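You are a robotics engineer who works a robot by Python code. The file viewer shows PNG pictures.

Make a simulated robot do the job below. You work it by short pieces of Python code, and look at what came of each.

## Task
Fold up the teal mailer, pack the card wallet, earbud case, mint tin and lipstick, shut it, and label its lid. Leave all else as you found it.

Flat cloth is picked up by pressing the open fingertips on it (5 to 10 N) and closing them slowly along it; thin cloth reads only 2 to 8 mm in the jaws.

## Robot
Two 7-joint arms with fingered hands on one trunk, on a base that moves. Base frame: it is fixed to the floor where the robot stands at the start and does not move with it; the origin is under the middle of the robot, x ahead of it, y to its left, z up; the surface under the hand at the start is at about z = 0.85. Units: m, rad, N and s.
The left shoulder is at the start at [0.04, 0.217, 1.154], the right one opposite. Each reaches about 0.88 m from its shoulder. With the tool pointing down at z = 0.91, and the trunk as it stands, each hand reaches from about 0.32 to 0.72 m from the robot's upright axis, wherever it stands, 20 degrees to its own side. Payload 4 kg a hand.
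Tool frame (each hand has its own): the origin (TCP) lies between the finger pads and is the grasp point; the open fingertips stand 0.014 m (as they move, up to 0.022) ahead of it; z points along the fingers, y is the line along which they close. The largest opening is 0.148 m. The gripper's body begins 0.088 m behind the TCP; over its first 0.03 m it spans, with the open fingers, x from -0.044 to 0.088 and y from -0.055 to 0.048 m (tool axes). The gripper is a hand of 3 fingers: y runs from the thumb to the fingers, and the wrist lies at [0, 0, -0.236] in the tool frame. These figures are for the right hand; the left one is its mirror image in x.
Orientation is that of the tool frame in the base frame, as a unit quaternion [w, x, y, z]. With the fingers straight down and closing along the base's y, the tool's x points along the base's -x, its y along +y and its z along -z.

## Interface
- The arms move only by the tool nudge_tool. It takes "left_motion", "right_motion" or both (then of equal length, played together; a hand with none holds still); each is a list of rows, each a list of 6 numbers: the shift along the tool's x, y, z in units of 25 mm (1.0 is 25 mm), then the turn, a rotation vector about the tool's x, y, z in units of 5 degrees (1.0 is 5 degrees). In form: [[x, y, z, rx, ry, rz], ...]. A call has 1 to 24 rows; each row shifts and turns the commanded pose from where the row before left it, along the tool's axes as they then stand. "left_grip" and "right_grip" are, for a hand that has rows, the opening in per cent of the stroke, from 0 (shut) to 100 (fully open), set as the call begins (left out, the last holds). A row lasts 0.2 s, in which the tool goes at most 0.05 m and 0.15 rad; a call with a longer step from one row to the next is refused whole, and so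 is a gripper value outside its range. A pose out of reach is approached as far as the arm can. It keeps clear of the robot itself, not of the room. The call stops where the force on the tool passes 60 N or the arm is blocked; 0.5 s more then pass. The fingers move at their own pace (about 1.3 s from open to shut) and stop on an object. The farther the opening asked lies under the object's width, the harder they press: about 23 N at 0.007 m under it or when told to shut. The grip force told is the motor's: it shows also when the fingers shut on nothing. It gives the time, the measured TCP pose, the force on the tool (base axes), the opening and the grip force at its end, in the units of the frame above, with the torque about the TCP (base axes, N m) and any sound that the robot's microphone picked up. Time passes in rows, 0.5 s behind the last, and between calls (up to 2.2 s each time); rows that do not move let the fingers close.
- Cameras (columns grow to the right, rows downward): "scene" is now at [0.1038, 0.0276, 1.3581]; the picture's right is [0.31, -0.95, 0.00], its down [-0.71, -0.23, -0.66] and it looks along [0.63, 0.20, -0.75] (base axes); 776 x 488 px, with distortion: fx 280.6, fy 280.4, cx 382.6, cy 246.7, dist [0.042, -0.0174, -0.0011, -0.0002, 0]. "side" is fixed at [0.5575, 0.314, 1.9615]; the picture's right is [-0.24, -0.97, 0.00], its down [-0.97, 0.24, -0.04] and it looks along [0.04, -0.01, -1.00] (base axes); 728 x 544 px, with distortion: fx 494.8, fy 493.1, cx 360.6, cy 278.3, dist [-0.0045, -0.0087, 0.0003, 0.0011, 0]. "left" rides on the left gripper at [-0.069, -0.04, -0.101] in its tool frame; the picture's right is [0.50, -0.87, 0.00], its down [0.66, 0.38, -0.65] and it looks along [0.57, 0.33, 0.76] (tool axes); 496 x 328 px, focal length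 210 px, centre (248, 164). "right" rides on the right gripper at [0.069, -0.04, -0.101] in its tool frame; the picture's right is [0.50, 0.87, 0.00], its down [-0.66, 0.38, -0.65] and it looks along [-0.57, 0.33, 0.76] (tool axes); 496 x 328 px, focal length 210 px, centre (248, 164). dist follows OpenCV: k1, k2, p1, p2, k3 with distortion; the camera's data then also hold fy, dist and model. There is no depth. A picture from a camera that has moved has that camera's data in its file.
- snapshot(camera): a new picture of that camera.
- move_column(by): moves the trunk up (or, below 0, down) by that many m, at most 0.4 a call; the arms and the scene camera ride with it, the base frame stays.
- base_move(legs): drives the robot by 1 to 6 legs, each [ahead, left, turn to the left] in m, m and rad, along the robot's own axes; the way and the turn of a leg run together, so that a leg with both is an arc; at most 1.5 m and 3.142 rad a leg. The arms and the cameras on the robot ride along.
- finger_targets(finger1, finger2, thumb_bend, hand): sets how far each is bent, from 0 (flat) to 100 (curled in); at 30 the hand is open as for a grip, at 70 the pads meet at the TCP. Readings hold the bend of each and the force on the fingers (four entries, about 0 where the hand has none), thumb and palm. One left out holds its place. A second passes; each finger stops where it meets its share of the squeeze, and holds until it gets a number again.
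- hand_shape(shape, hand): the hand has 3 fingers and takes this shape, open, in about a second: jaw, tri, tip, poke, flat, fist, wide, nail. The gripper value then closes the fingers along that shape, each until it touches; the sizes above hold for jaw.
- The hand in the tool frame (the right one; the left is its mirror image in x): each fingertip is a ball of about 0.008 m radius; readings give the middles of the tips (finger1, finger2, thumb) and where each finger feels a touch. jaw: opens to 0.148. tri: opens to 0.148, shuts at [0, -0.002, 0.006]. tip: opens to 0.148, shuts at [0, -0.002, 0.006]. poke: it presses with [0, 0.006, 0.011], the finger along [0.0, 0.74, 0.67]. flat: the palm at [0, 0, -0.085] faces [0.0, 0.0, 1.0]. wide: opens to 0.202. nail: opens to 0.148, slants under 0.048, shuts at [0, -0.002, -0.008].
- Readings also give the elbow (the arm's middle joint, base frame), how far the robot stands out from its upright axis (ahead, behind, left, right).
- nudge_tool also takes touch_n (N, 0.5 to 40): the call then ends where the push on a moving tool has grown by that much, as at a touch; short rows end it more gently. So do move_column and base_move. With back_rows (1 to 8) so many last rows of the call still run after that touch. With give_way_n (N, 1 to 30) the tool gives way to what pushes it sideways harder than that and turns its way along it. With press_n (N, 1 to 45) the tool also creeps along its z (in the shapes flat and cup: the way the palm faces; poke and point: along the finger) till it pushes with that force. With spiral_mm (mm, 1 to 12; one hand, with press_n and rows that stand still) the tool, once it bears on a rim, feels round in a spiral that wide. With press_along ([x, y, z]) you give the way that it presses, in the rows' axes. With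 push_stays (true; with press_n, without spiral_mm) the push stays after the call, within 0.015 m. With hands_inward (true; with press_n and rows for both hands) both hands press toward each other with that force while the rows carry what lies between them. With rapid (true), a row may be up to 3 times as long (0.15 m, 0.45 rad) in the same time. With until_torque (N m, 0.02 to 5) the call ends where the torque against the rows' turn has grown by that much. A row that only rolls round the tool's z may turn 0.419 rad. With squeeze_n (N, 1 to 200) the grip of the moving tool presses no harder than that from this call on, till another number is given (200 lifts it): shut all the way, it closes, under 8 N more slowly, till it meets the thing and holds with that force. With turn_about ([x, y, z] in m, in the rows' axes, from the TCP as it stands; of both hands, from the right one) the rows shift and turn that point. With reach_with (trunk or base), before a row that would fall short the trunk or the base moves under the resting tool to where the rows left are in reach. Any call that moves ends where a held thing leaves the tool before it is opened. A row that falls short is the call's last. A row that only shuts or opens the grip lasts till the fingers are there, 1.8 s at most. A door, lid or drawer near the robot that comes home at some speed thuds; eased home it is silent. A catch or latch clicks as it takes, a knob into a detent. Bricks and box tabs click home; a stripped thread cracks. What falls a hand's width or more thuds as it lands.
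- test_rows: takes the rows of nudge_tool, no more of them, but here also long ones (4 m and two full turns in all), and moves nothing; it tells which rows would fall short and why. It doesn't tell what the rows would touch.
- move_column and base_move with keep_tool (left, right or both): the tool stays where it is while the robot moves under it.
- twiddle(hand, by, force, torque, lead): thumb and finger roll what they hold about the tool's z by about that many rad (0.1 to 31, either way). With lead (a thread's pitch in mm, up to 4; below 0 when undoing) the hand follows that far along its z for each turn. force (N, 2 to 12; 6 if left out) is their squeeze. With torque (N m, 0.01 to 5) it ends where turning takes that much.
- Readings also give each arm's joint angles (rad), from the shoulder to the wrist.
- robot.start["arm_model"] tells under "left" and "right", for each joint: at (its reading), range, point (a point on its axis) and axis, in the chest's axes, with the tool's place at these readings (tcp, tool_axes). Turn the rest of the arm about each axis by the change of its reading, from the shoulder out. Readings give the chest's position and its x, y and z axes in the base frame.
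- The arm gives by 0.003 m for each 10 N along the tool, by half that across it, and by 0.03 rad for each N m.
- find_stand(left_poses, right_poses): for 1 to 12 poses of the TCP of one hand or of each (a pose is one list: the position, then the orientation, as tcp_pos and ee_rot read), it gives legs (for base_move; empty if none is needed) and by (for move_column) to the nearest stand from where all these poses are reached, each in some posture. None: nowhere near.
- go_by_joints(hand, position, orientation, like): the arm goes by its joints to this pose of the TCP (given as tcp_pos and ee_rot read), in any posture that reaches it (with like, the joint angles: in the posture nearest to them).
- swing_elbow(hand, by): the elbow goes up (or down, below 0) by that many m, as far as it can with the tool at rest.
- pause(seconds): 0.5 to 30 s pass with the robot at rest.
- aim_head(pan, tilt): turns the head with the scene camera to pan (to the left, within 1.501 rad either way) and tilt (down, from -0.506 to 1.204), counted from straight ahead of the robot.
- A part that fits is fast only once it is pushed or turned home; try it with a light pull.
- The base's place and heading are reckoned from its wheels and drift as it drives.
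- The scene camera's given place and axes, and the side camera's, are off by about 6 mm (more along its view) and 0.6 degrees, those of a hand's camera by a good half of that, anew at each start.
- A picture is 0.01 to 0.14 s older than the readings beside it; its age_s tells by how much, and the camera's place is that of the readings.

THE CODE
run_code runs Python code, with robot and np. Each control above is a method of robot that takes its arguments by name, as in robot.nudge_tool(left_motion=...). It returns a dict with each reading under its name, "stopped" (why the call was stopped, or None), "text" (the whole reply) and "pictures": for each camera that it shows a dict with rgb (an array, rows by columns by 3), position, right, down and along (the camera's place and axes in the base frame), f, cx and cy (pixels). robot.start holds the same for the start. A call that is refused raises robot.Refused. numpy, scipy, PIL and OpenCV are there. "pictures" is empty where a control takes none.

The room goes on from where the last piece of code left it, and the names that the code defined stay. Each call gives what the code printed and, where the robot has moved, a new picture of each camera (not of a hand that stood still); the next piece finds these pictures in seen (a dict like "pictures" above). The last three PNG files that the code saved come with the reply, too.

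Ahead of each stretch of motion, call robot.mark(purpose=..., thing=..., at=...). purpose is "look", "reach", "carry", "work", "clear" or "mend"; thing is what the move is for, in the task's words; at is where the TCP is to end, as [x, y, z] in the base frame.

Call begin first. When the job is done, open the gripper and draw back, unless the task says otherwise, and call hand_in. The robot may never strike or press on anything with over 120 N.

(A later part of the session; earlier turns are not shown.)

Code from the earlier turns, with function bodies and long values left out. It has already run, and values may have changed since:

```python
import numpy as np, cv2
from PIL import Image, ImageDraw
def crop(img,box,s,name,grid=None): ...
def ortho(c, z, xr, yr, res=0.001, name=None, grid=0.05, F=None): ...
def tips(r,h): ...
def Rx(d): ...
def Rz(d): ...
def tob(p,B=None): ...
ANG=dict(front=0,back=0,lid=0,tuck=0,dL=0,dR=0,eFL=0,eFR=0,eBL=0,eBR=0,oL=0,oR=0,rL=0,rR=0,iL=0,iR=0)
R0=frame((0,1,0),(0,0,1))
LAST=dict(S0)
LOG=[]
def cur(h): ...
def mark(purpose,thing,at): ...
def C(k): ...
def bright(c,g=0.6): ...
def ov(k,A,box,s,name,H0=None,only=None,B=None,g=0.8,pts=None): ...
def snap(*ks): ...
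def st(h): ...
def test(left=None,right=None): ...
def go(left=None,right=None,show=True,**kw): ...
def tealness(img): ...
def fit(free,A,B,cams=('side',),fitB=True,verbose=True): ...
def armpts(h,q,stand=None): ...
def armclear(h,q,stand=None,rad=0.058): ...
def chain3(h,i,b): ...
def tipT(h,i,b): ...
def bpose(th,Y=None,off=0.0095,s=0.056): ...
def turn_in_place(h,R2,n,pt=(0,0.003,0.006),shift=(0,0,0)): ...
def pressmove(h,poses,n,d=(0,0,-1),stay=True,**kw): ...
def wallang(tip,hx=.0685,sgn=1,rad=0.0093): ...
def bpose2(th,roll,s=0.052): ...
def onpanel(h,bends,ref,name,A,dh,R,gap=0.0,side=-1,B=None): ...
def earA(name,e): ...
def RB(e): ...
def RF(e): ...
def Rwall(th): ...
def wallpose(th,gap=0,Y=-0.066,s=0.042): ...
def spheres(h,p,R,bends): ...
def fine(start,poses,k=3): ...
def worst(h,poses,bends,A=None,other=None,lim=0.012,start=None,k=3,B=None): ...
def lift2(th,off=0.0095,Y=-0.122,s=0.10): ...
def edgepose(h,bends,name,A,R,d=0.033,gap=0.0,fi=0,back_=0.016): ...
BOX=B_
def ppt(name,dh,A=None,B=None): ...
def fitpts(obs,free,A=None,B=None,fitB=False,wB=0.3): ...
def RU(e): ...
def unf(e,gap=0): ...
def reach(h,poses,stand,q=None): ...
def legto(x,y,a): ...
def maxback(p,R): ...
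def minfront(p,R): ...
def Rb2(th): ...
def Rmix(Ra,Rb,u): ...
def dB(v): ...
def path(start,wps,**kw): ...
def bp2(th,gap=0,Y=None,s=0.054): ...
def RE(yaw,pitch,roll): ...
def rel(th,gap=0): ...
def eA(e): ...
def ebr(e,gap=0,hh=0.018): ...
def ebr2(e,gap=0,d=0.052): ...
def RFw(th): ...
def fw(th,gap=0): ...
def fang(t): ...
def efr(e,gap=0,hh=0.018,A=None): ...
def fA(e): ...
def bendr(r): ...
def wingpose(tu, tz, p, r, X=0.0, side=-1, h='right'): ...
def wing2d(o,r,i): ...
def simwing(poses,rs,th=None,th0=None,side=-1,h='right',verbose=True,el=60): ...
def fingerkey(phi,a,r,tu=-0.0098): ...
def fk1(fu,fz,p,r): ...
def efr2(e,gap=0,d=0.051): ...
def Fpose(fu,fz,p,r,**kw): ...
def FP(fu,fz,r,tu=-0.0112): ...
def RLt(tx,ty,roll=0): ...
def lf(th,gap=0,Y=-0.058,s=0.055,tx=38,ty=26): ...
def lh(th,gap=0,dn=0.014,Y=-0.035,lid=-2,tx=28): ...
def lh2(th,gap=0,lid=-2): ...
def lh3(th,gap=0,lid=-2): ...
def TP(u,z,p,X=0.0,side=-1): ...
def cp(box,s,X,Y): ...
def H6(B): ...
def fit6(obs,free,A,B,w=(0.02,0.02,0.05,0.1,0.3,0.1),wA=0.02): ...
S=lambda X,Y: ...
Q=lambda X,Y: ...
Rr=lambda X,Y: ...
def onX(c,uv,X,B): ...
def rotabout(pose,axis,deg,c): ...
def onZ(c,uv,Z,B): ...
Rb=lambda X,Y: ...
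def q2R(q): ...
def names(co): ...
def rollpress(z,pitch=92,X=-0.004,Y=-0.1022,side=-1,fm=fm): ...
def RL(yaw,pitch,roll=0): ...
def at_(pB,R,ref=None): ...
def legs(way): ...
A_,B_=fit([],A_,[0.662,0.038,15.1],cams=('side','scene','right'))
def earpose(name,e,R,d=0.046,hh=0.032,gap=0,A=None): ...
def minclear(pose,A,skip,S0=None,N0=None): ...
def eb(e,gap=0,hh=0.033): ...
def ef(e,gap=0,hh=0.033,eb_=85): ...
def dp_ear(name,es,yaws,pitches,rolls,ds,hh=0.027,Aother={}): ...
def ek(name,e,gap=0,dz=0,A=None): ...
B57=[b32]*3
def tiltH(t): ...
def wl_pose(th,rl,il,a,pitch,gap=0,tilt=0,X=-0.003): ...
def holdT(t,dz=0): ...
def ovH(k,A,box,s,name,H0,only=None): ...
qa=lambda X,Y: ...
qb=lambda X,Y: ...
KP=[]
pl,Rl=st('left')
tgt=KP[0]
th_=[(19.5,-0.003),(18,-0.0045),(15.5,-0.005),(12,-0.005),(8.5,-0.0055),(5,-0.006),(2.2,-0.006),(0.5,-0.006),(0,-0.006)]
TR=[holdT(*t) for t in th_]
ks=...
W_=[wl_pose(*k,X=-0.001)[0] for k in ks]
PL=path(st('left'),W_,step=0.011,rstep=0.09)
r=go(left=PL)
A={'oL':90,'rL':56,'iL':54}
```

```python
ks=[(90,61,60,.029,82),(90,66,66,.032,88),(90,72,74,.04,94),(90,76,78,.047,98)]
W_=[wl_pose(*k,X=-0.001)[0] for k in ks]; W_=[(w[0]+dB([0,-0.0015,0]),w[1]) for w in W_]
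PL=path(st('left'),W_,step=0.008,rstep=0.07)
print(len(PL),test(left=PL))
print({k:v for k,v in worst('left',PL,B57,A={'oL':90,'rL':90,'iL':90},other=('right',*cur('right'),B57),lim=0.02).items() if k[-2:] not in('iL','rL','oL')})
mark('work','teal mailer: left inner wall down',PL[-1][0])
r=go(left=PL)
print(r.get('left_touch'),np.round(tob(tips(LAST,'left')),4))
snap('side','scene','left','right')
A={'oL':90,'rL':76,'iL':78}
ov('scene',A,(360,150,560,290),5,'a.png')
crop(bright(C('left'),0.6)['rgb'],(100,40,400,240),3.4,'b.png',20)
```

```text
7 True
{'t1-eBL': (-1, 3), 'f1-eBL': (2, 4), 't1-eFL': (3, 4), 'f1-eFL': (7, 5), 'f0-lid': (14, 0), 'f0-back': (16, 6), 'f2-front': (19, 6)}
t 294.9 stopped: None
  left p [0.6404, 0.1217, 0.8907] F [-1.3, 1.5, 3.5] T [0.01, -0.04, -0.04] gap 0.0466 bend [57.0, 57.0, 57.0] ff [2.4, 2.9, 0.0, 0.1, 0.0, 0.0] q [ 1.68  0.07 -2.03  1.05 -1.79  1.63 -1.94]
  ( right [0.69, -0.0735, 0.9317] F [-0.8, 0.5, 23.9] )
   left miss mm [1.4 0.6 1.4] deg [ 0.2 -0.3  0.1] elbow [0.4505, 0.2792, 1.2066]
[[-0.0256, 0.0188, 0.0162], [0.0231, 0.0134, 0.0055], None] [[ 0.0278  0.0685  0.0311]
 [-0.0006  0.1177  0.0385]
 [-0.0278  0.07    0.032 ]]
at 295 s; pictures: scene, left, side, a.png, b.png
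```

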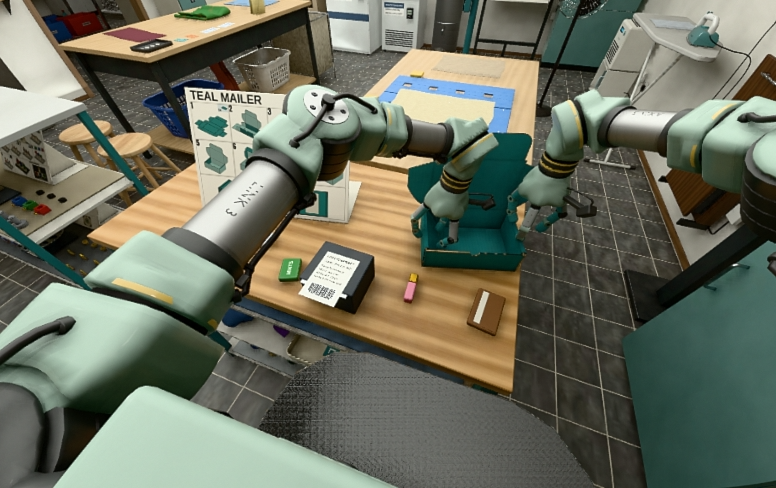

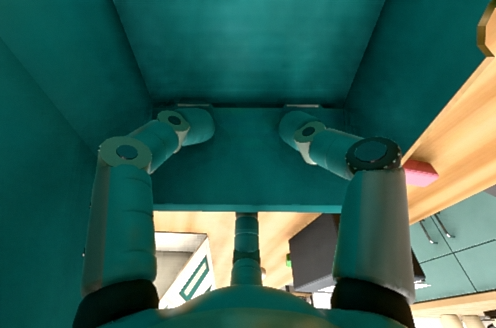

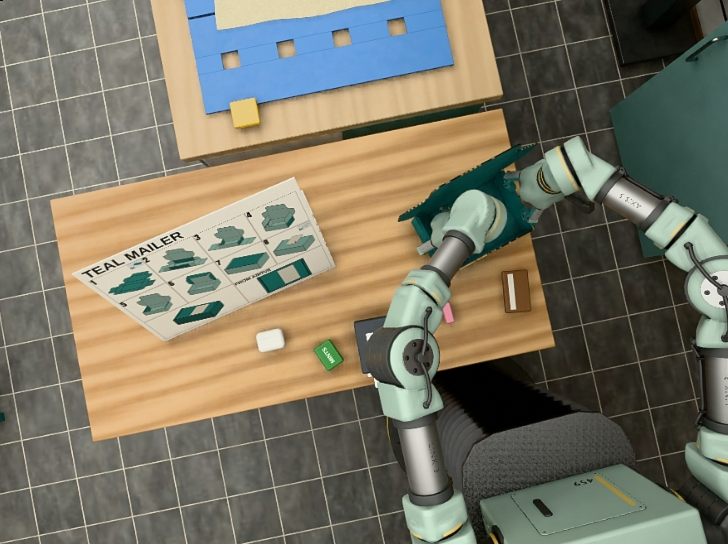

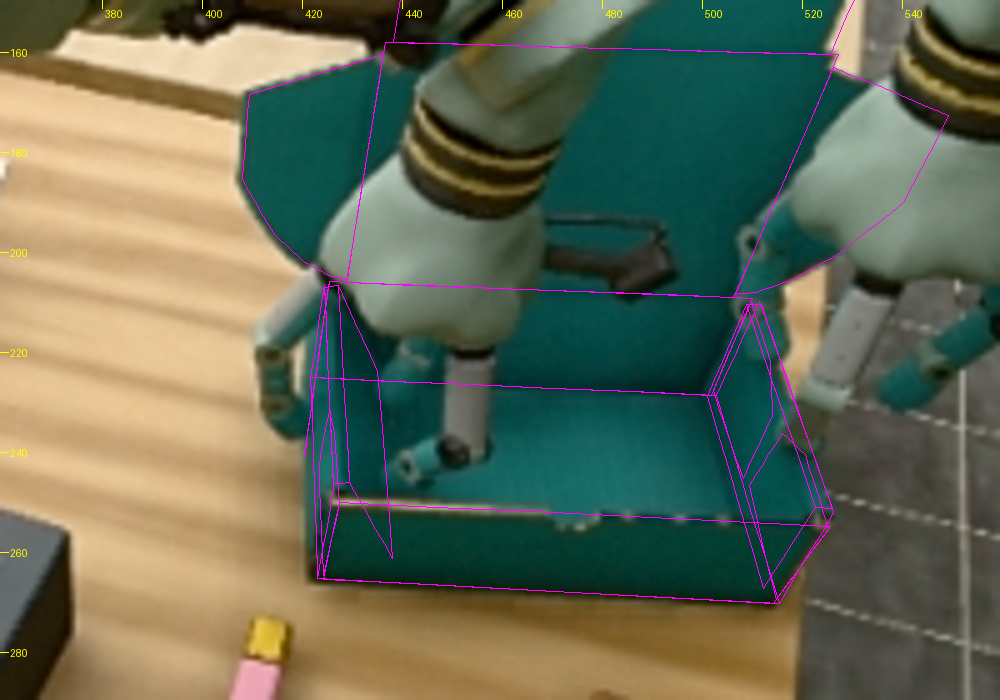

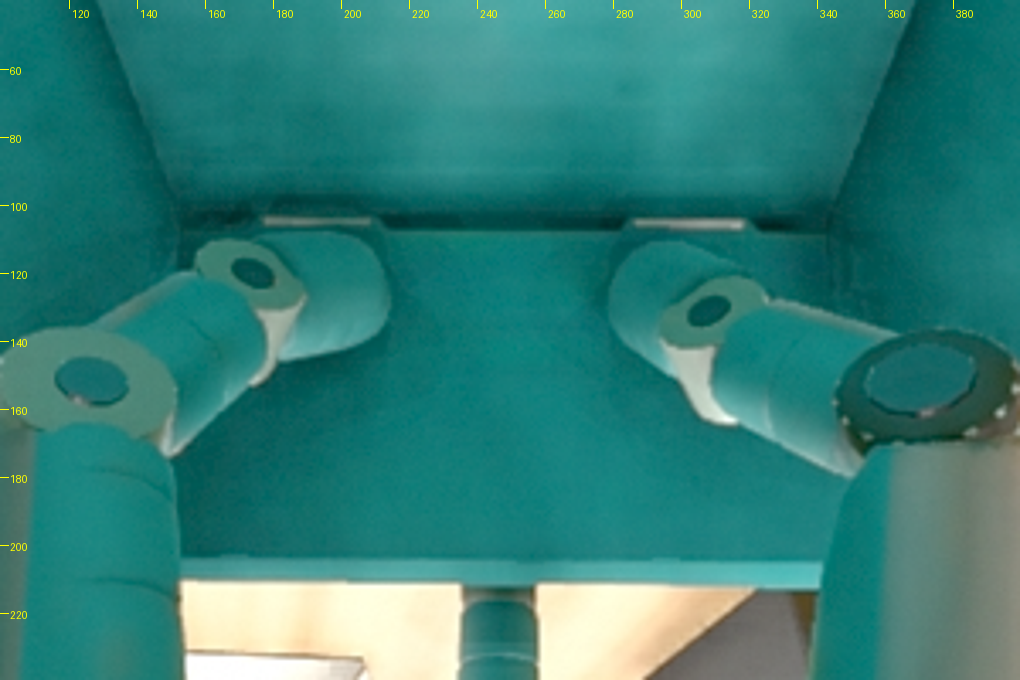

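```python
cd,cs=C('side'),C('scene')
ims=[]
for (x,y,z) in [(0.493,-0.03,0.862),(0.495,0.134,0.868),(0.456,0.414,0.865),(0.517,0.53,0.872)]:
    row=[ortho(c,z,(x-0.065,x+0.065),(y-0.065,y+0.065),res=0.00045,grid=0.02) for c in (bright(cd,0.9),bright(cs,0.9))]
    ims.append(np.vstack([np.array(i) for i in row]))
h=min(i.shape[0] for i in ims); Image.fromarray(np.hstack([i[:h] for i in ims])).save('a.png')
crop(bright(cs,0.9)['rgb'],(235,220,315,295),11,'b.png',10)
```

```text
at 295 s; pictures: a.png, b.png
```

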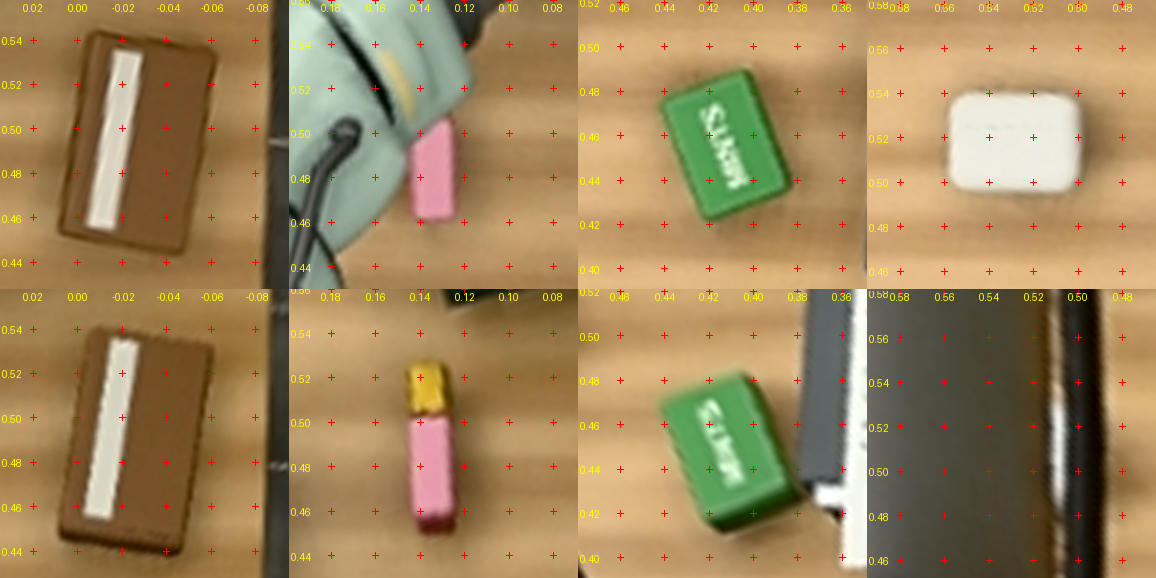

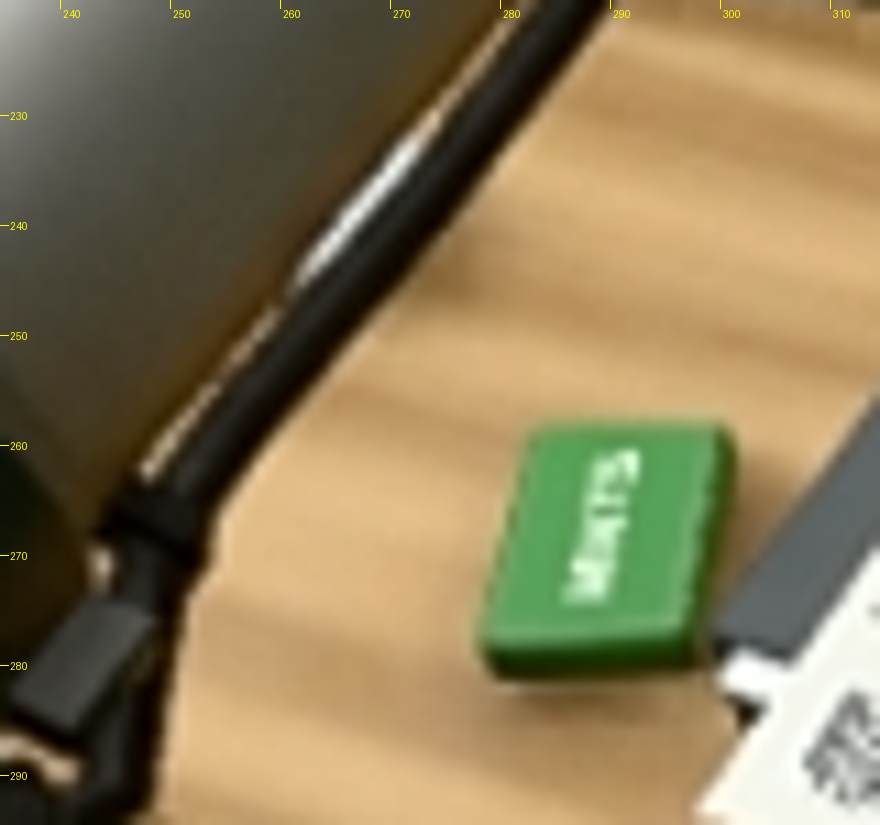

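```python
ITEM={'wallet':(0.493,-0.027,-9.,0.094,0.0575,0.012),'lipstick':(0.4925,0.1355,2.,0.068,0.019,0.018),'tin':(0.454,0.412,21.,0.057,0.042,0.015),'earbud':(0.516,0.5285,89.,0.059,0.0455,0.022)}
def Rdown(yaw): return Rz(yaw)@Rx(-90)@R0   # tool y along world yaw+90
pl,Rl=st('left'); PL=[(pl+dB([0,y,0.001*y/0.012]),Rl) for y in (0.003,0.007,0.0105,0.012,0.012,0.012,0.012)]
pr,Rr_=st('right'); pm=cur('right')[0]; Rw=Rdown(-9)
PR=path((pr,Rr_),[(pm+[-0.002,0,0.014],Rr_),(pm+[-0.06,0.005,0.04],Rmix(Rr_,Rw,0.35))],n=7)
print(test(left=PL,right=PR))
mark('work','teal mailer: left inner wall against the ears',PL[-1][0])
r=go(left=PL,right=PR,left_grip=8)
print(r['left_fingertips'],r.get('left_touch'),r['left_finger_force'],np.round(tob(tips(LAST,'left')),4))
```

```text
True
t 297.9 stopped: None
  left p [0.6356, 0.133, 0.89] F [0.3, -0.4, 0.6] T [-0.23, -0.04, 0.04] gap 0.0196 bend [73.0, 60.0, 68.0] ff [0.1, 16.4, 0.1, 0.1, 0.0, 0.0] q [ 1.69  0.12 -2.03  1.13 -1.8   1.61 -1.9 ]
  right p [0.6296, -0.0696, 0.9715] F [-0.1, -0.1, 0.1] T [0.03, -0.01, 0.0] gap 0.0478 bend [57.0, 57.0, 57.0] ff [0.1, 0.0, 0.0, 0.0, 0.0, 0.1] q [ 1.97  0.31 -2.21  1.38 -1.5   1.42  1.91]
   left miss mm [-0.4  0.5 -0.2] deg [-0.5 -0.1 -0. ] elbow [0.4538, 0.2954, 1.2136]
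   right miss mm [-0.4 -1.1 -0.2] deg [0.  0.2 0.1] elbow [0.4306, -0.2438, 1.299]
[[-0.007, 0.001, 0.001], [0.0228, 0.0136, 0.0047], [-0.0005, -0.0079, 0.0026]] [None, [0.0175, 0.0123, 0.004], None] 21.1 [[ 0.0032  0.0916  0.0373]
 [-0.0008  0.1239  0.0378]
 [-0.0078  0.093   0.0358]]
at 298 s; pictures: scene, right, left, side
```

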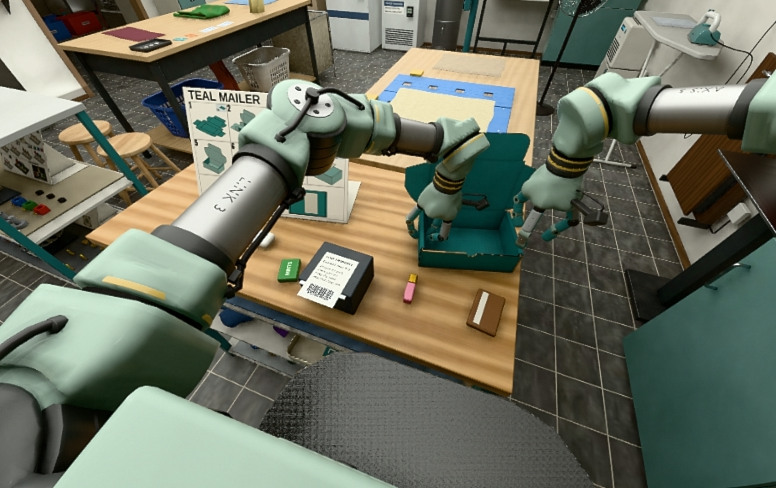

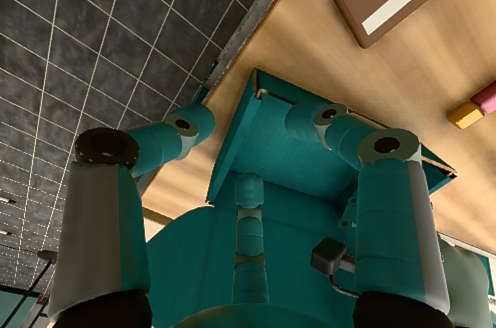

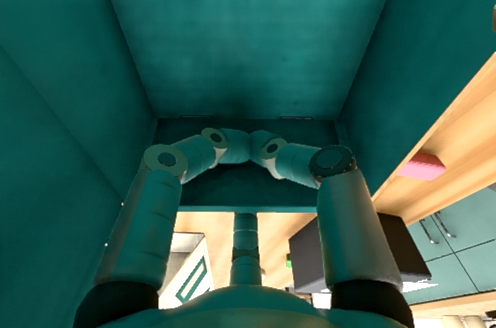

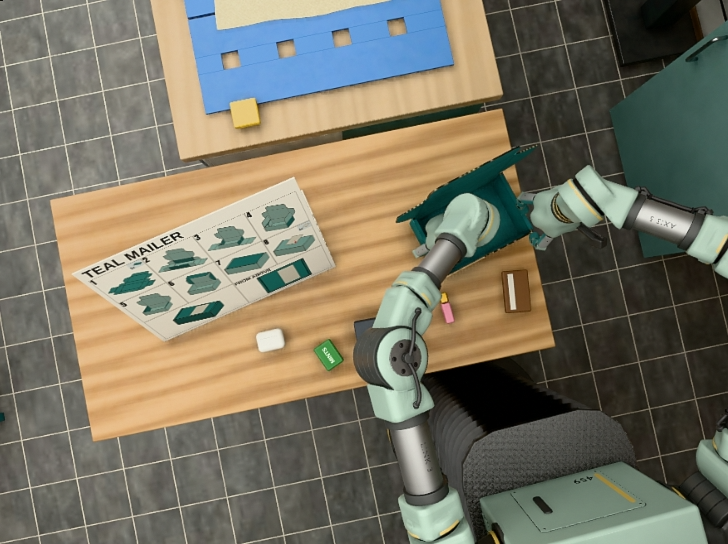

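```python
print(LOG[-1]['text'])
crop(bright(C('left'),0.55)['rgb'],(130,90,370,230),4.4,'b.png',20)
crop(bright(C('scene'),0.7)['rgb'],(390,190,480,280),10,'a.png',10)
crop(bright(C('right'),0.6)['rgb'],(320,130,480,260),6,'c.png',10)
```

```text
t: 297.9
left_tcp_pos: [0.6356, 0.133, 0.89]
left_ee_rot: [-0.04, 0.38, 0.923, 0.052]
left_contact_force: [0.3, -0.4, 0.6]
left_wrist_torque: [-0.23, -0.04, 0.04]
left_finger_gap: 0.0196
left_finger_force: 21.1
left_shape: jaw
left_bend: [73.0, 60.0, 68.0]
left_finger forces: [0.1, 16.4, 0.1, 0.1, 0.0, 0.0]
left_fingertips: [[-0.007, 0.001, 0.001], [0.0228, 0.0136, 0.0047], [-0.0005, -0.0079, 0.0026]]
left_touch: [-, [0.0175, 0.0123, 0.004], -]
left_joint angles: [1.691, 0.12, -2.028, 1.129, -1.796, 1.613, -1.904]
left_elbow: [0.4538, 0.2954, 1.2136]
right_tcp_pos: [0.6296, -0.0696, 0.9715]
right_ee_rot: [0.0, -0.06, 0.998, -0.011]
right_contact_force: [-0.1, -0.1, 0.1]
right_wrist_torque: [0.03, -0.01, 0.0]
right_finger_gap: 0.0478
right_finger_force: 0.0
right_shape: jaw
right_bend: [57.0, 57.0, 57.0]
right_finger forces: [0.1, 0.0, 0.0, 0.0, 0.0, 0.1]
right_fingertips: [[0.028, 0.0158, 0.0059], [-0.0275, 0.0148, 0.0067], [0.0001, -0.0322, 0.0061]]
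right_joint angles: [1.97, 0.314, -2.208, 1.379, -1.496, 1.421, 1.911]
right_elbow: [0.4306, -0.2438, 1.299]
left joints allow a turn about the tool's z of: [1.047, -5.061]
right joints allow a turn about the tool's z of: [1.222, -4.887]
trunk travel left (down, up): [-0.352, 0.154]
robot x, y, heading: [0.0507, 0.0536, 0.011]
stands out: [0.648, 0.276, 0.313, 0.387]
chest position: [0.0582, 0.0547, 1.1801]
chest axes: [[0.9999, 0.0162, -0.0055], [-0.0162, 0.9999, 0.0004], [0.0055, -0.0003, 1.0]]
head pan, tilt: [0.314, 0.841]
at 298 s; pictures: b.png, a.png, c.png
```

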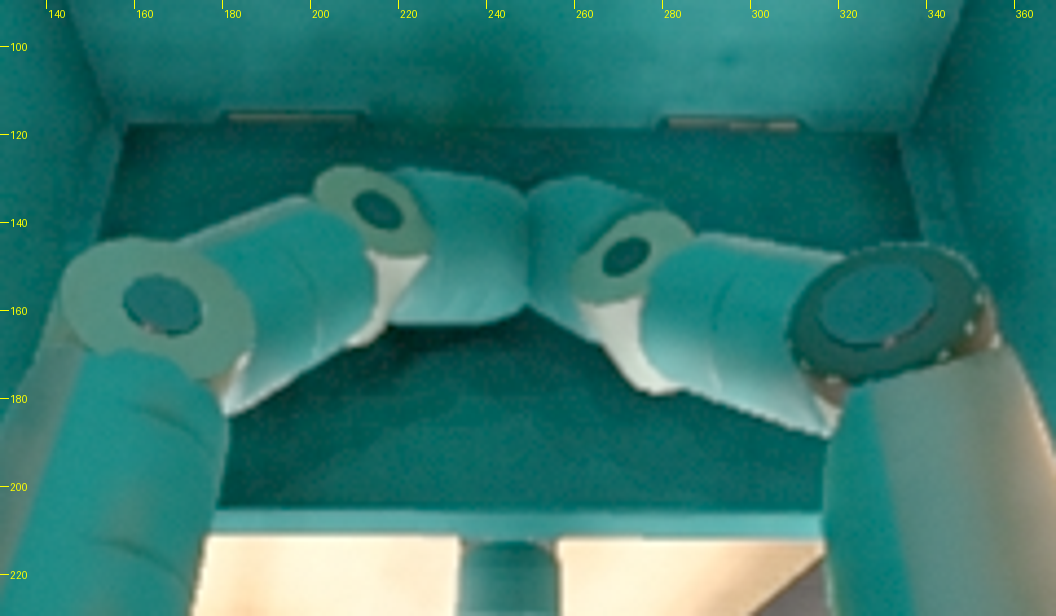

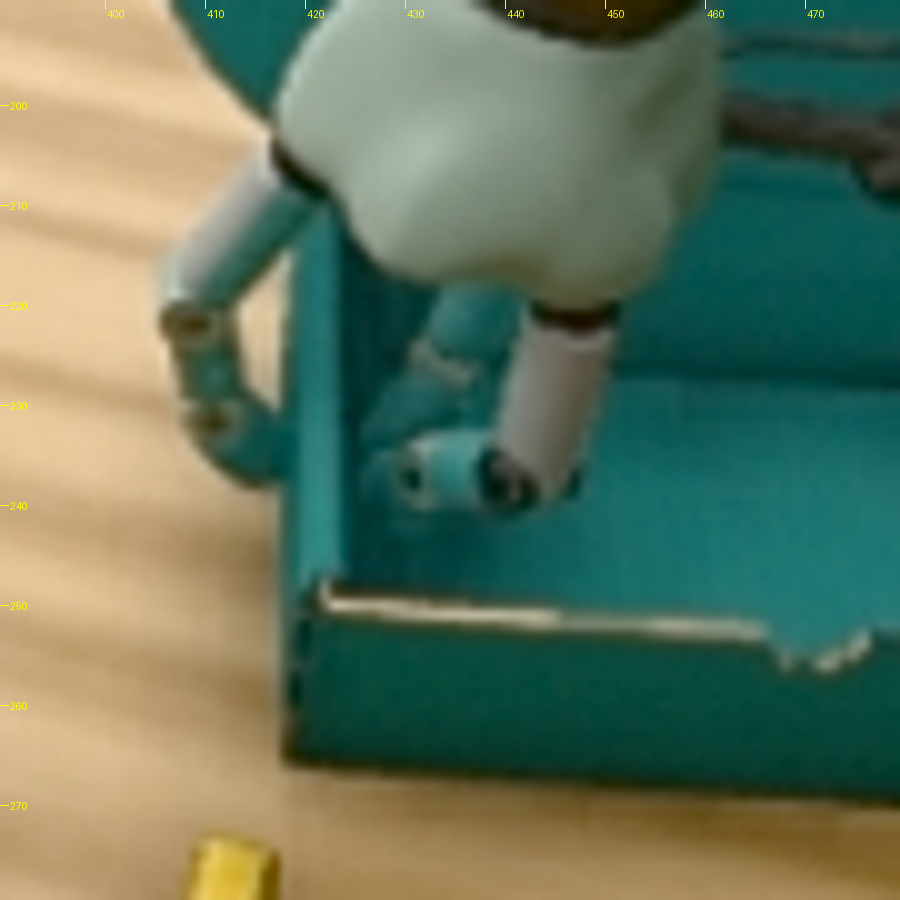

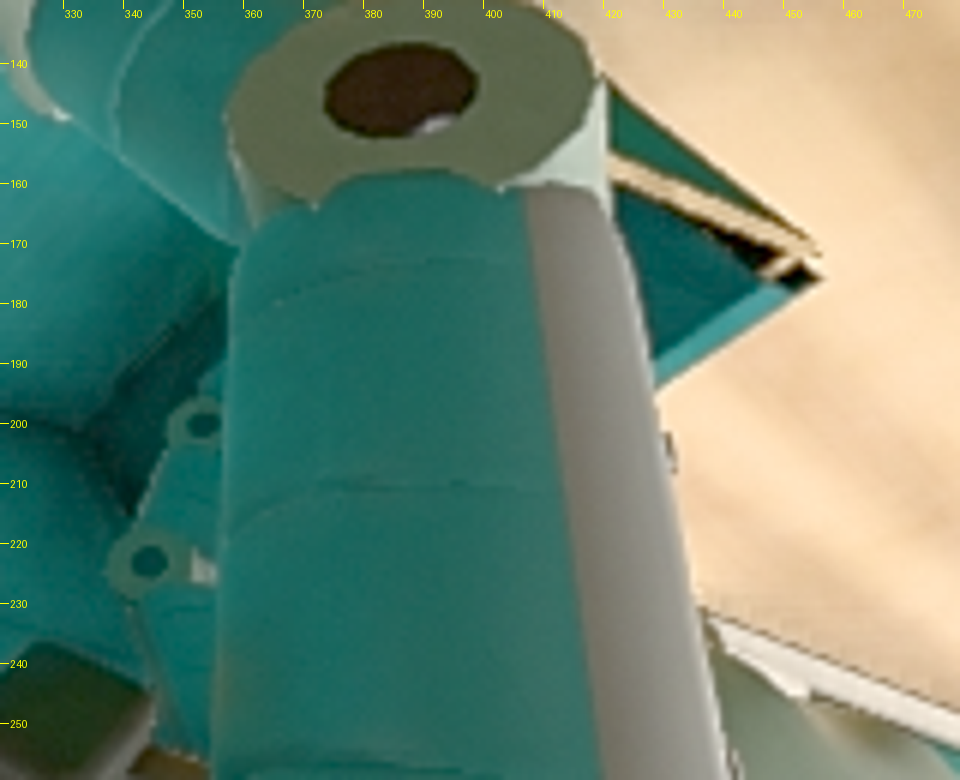

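```python
A_.update(oL=90,rL=75,iL=93,eBL=90,eFL=90)
_,B_=fit([],A_,[BOX[0]-0.002,BOX[1]+0.006,BOX[2]],cams=('side','scene','right'))
c=C('left'); qb=lambda X,Y:cp((130,90),4.4,X,Y)
BOX[:]=B_; ANG.update(A_)
print('cam',tob(c['position']))
for nm,q,Z in [('tab',(295,110),0.002),('tab',(735,116),0.002),('edge',(125,124),0.004),('edge',(900,131),0.004),('floor L',(108,95),0.002),('floor L',(65,5),0.002),('floor R',(917,100),0.002),('floor R',(955,5),0.002),('roll in',(500,511),0.069),('roll out',(400,536),0.068)]:
    print(nm,np.round(onZ(c,qb(*q),Z,B_),4))
print(np.round(tob(tips(LAST,'left')),4))
p,R=cur('left'); print(tob(p+R@np.array(LAST['left_touch'][1])))
ov('left',A_,(100,60,400,260),3.4,'b.png',only=['iL','rL','oL','base'])
```

```text
box [ 0.6592  0.0473 13.9746] {'front': 84.0, 'back': 87.0, 'lid': 2.0, 'tuck': 0.0, 'dL': 0.0, 'dR': 0.0, 'eFL': 90.0, 'eFR': 90.0, 'eBL': 90.0, 'eBR': 90.0, 'oL': 90.0, 'oR': 90.0, 'rL': 75.0, 'rR': 90.0, 'iL': 93.0, 'iR': 90.0}
cam [[-0.001  -0.0039  0.128 ]]
tab [0.0335 0.0858 0.002 ]
tab [-0.0381  0.0855  0.002 ]
edge [0.0609 0.0877 0.004 ]
edge [-0.065   0.0864  0.004 ]
floor L [0.0629 0.0836 0.002 ]
floor L [0.0644 0.068  0.002 ]
floor R [-0.0668  0.0818  0.002 ]
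floor R [-0.0668  0.0652  0.002 ]
roll in [-0.0007  0.097   0.069 ]
roll out [0.0124 0.1054 0.068 ]
[[ 0.0023  0.0836  0.0373]
 [-0.0024  0.1158  0.0378]
 [-0.0087  0.0847  0.0358]]
[[-0.0007  0.1106  0.0378]]
at 298 s; pictures: b.png
```

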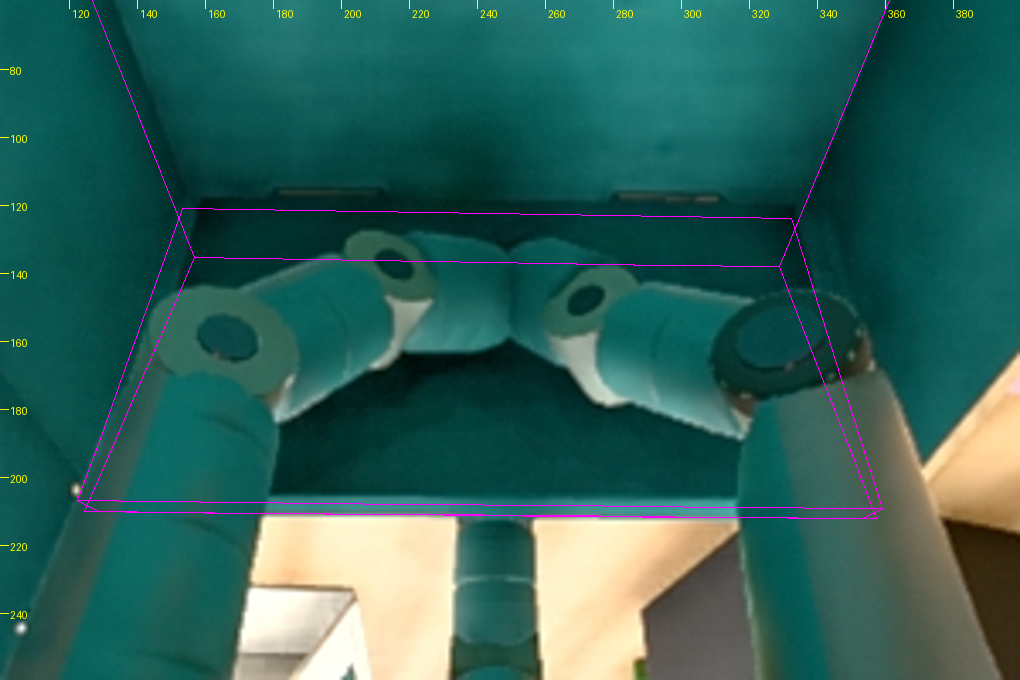

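```python
pl,Rl=st('left')
PL=[(pl+dB([0,0.0,-z]),Rl) for z in (0.0,0.004,0.011,0.016,0.018)]
print(test(left=PL))
mark('mend','teal mailer: left inner wall, lower pinch',PL[-1][0])
r=go(left=PL,left_grip=26)
print(r['left_fingertips'],r.get('left_touch'),np.round(tob(tips(LAST,'left')),4))
snap('left'); crop(bright(C('left'),0.55)['rgb'],(130,70,370,240),4.4,'b.png',20)
```

```text
True
t 300.1 stopped: None
  left p [0.6363, 0.1308, 0.8744] F [1.0, -1.0, 4.9] T [-0.06, 0.06, 0.1] gap 0.0389 bend [61.0, 60.0, 60.0] ff [0.8, 2.5, 0.0, 0.1, 4.4, 0.0] q [ 1.66  0.11 -2.04  1.1  -1.8   1.59 -1.9 ]
  ( right [0.6298, -0.0695, 0.9714] F [-0.4, 0.1, -0.9] )
   left miss mm [ 1.2 -2.   2.1] deg [-0.2 -0.1  0.1] elbow [0.4541, 0.2906, 1.2022]
[[-0.0232, 0.0114, 0.0053], [0.0229, 0.0135, 0.0059], [0.0003, -0.0238, 0.0041]] [[-0.02, 0.0151, 0.0142], [0.018, 0.0104, 0.0044], [0.0045, -0.024, 0.0117]] [[ 0.0198  0.0736  0.0162]
 [-0.0024  0.1137  0.0212]
 [-0.0225  0.0751  0.0177]]
at 300 s; pictures: scene, left, side, b.png
```

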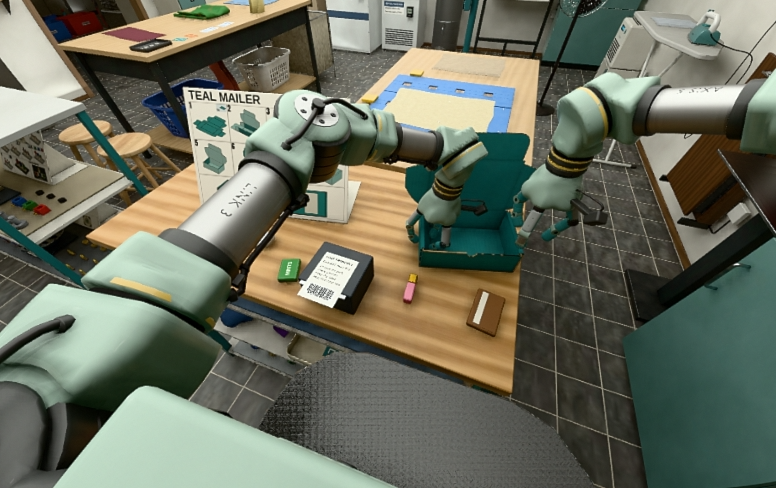

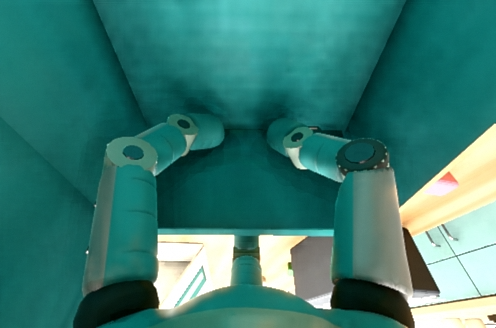

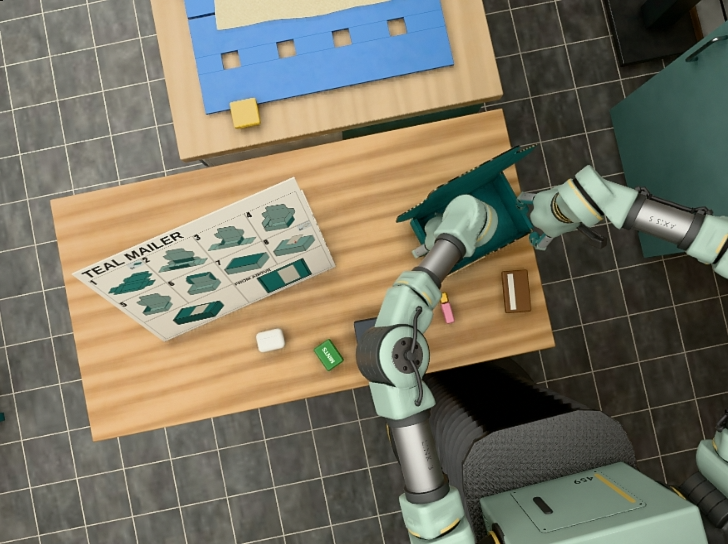

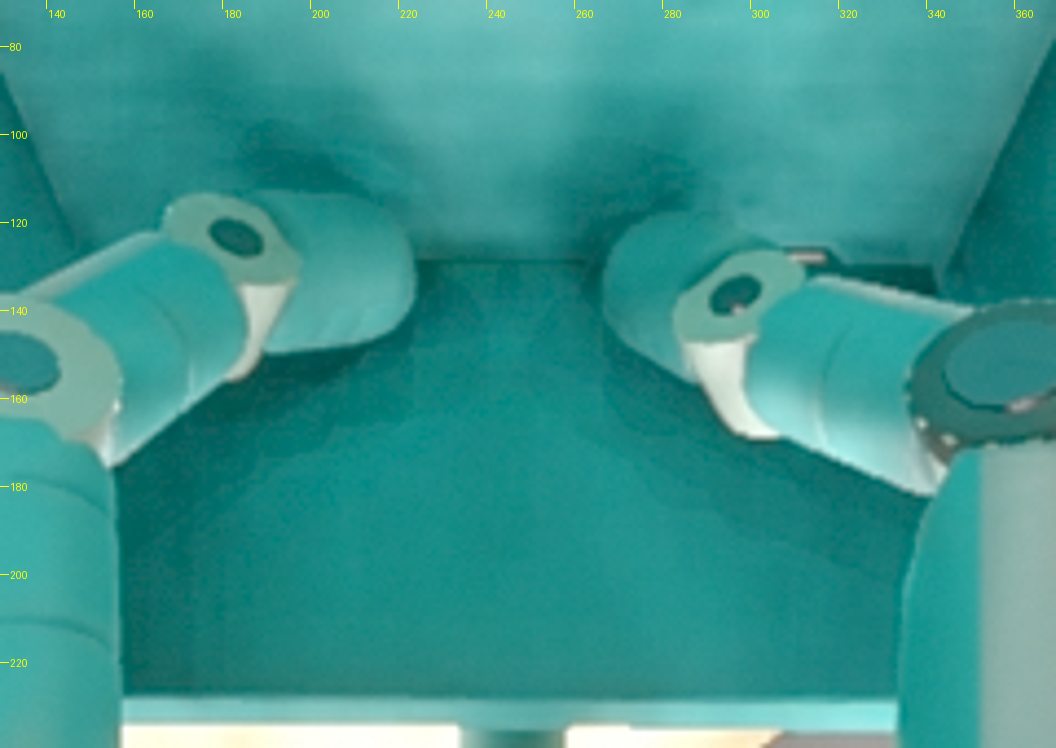

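```python
pl,Rl=st('left')
PL=[(pl+dB([0,y,z]),Rl) for y,z in ((0,0.003),(0.001,0.005),(0.002,0.006),(0.003,0.006),(0.003,0.006),(0.003,0.006))]
mark('work','teal mailer: left inner wall against the ears',PL[-1][0])
r=go(left=PL,left_grip=0)
print(r['left_fingertips'],r.get('left_touch'),r['left_finger_force'],np.round(tob(tips(LAST,'left')),4))
snap('left'); crop(bright(C('left'),0.55)['rgb'],(130,70,370,240),4.4,'b.png',20)
```

```text
t 302.0 stopped: None
  left p [0.635, 0.1354, 0.8762] F [-0.6, -0.8, 0.1] T [-0.02, -0.03, 0.01] gap 0.017 bend [73.0, 67.0, 67.0] ff [0.0, 12.5, 0.0, 0.1, 11.8, 0.1] q [ 1.67  0.12 -2.04  1.13 -1.8   1.6  -1.89]
  ( right [0.63, -0.0694, 0.9714] F [-0.1, 0.0, 0.3] )
   left miss mm [ 0.5 -0.2 -2.2] deg [ 0.1 -0.1 -0. ] elbow [0.4548, 0.2949, 1.2034]
[[-0.0068, -0.0009, -0.001], [0.0107, 0.0089, 0.0054], [0.0, -0.0088, 0.0026]] [None, [0.0069, 0.0056, 0.0042], [0.0014, -0.006, 0.0022]] 16.2 [[ 0.0006  0.085   0.0253]
 [-0.0001  0.1057  0.0218]
 [-0.0097  0.0872  0.022 ]]
at 302 s; pictures: scene, left, side, b.png
```

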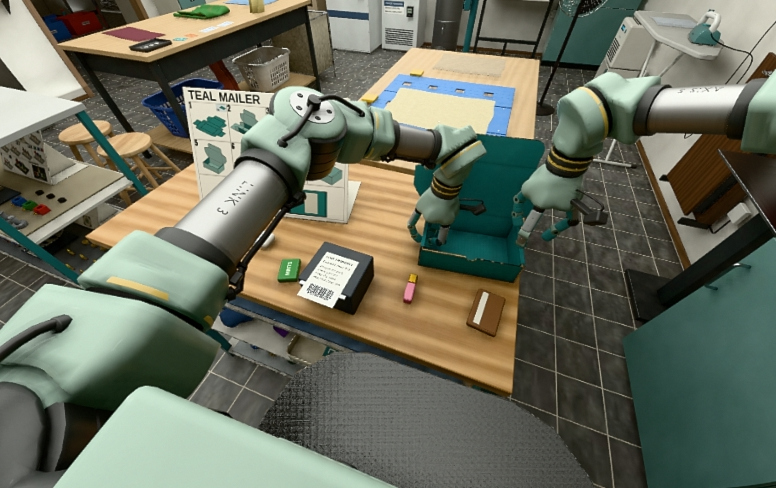

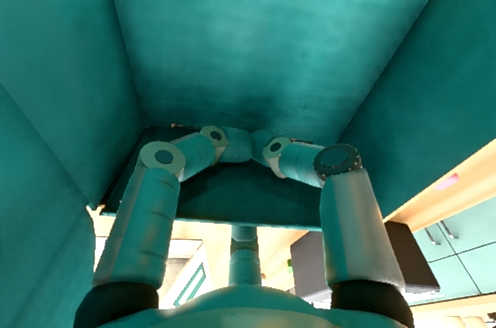

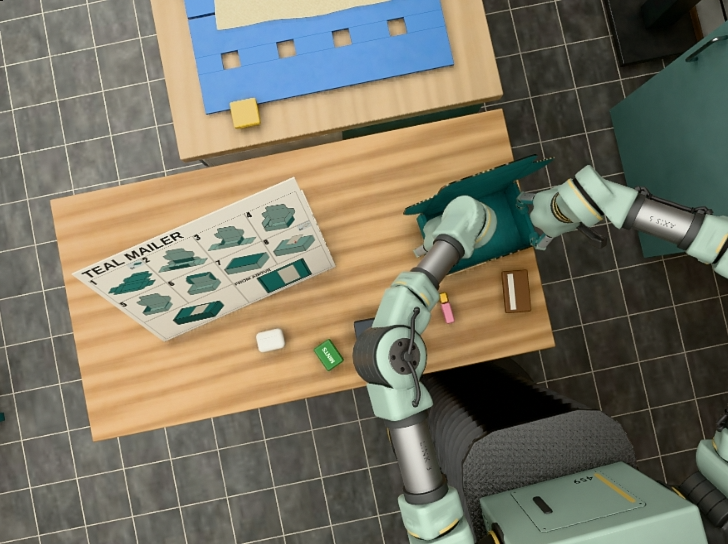

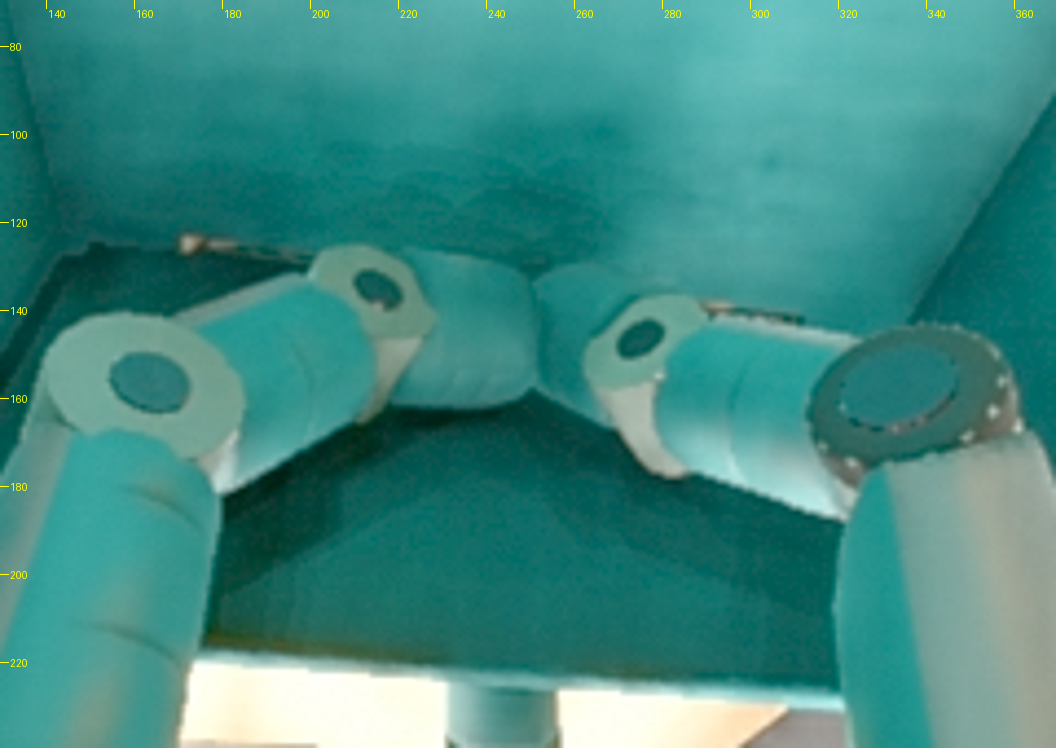

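```python
snap('right')
A_.update(rL=80,iL=100)
_,B_=fit([],A_,[0.645,0.033,5],cams=('side','scene'))
_,B_=fit([],A_,B_,cams=('side','scene','right'))
ov('scene',A_,(380,110,580,300),5,'a.png',B=B_)
ov('left',A_,(60,60,420,300),2.8,'b.png',B=B_)
ov('right',A_,(130,0,496,328),2.8,'c.png',B=B_)
```

```text
box [0.649  0.0338 5.6133] {'front': 84.0, 'back': 87.0, 'lid': 2.0, 'tuck': 0.0, 'dL': 0.0, 'dR': 0.0, 'eFL': 90.0, 'eFR': 90.0, 'eBL': 90.0, 'eBR': 90.0, 'oL': 90.0, 'oR': 90.0, 'rL': 80.0, 'rR': 90.0, 'iL': 100.0, 'iR': 90.0}
box [0.65   0.0371 5.043 ] {'front': 84.0, 'back': 87.0, 'lid': 2.0, 'tuck': 0.0, 'dL': 0.0, 'dR': 0.0, 'eFL': 90.0, 'eFR': 90.0, 'eBL': 90.0, 'eBR': 90.0, 'oL': 90.0, 'oR': 90.0, 'rL': 80.0, 'rR': 90.0, 'iL': 100.0, 'iR': 90.0}
at 302 s; pictures: a.png, b.png, c.png
```

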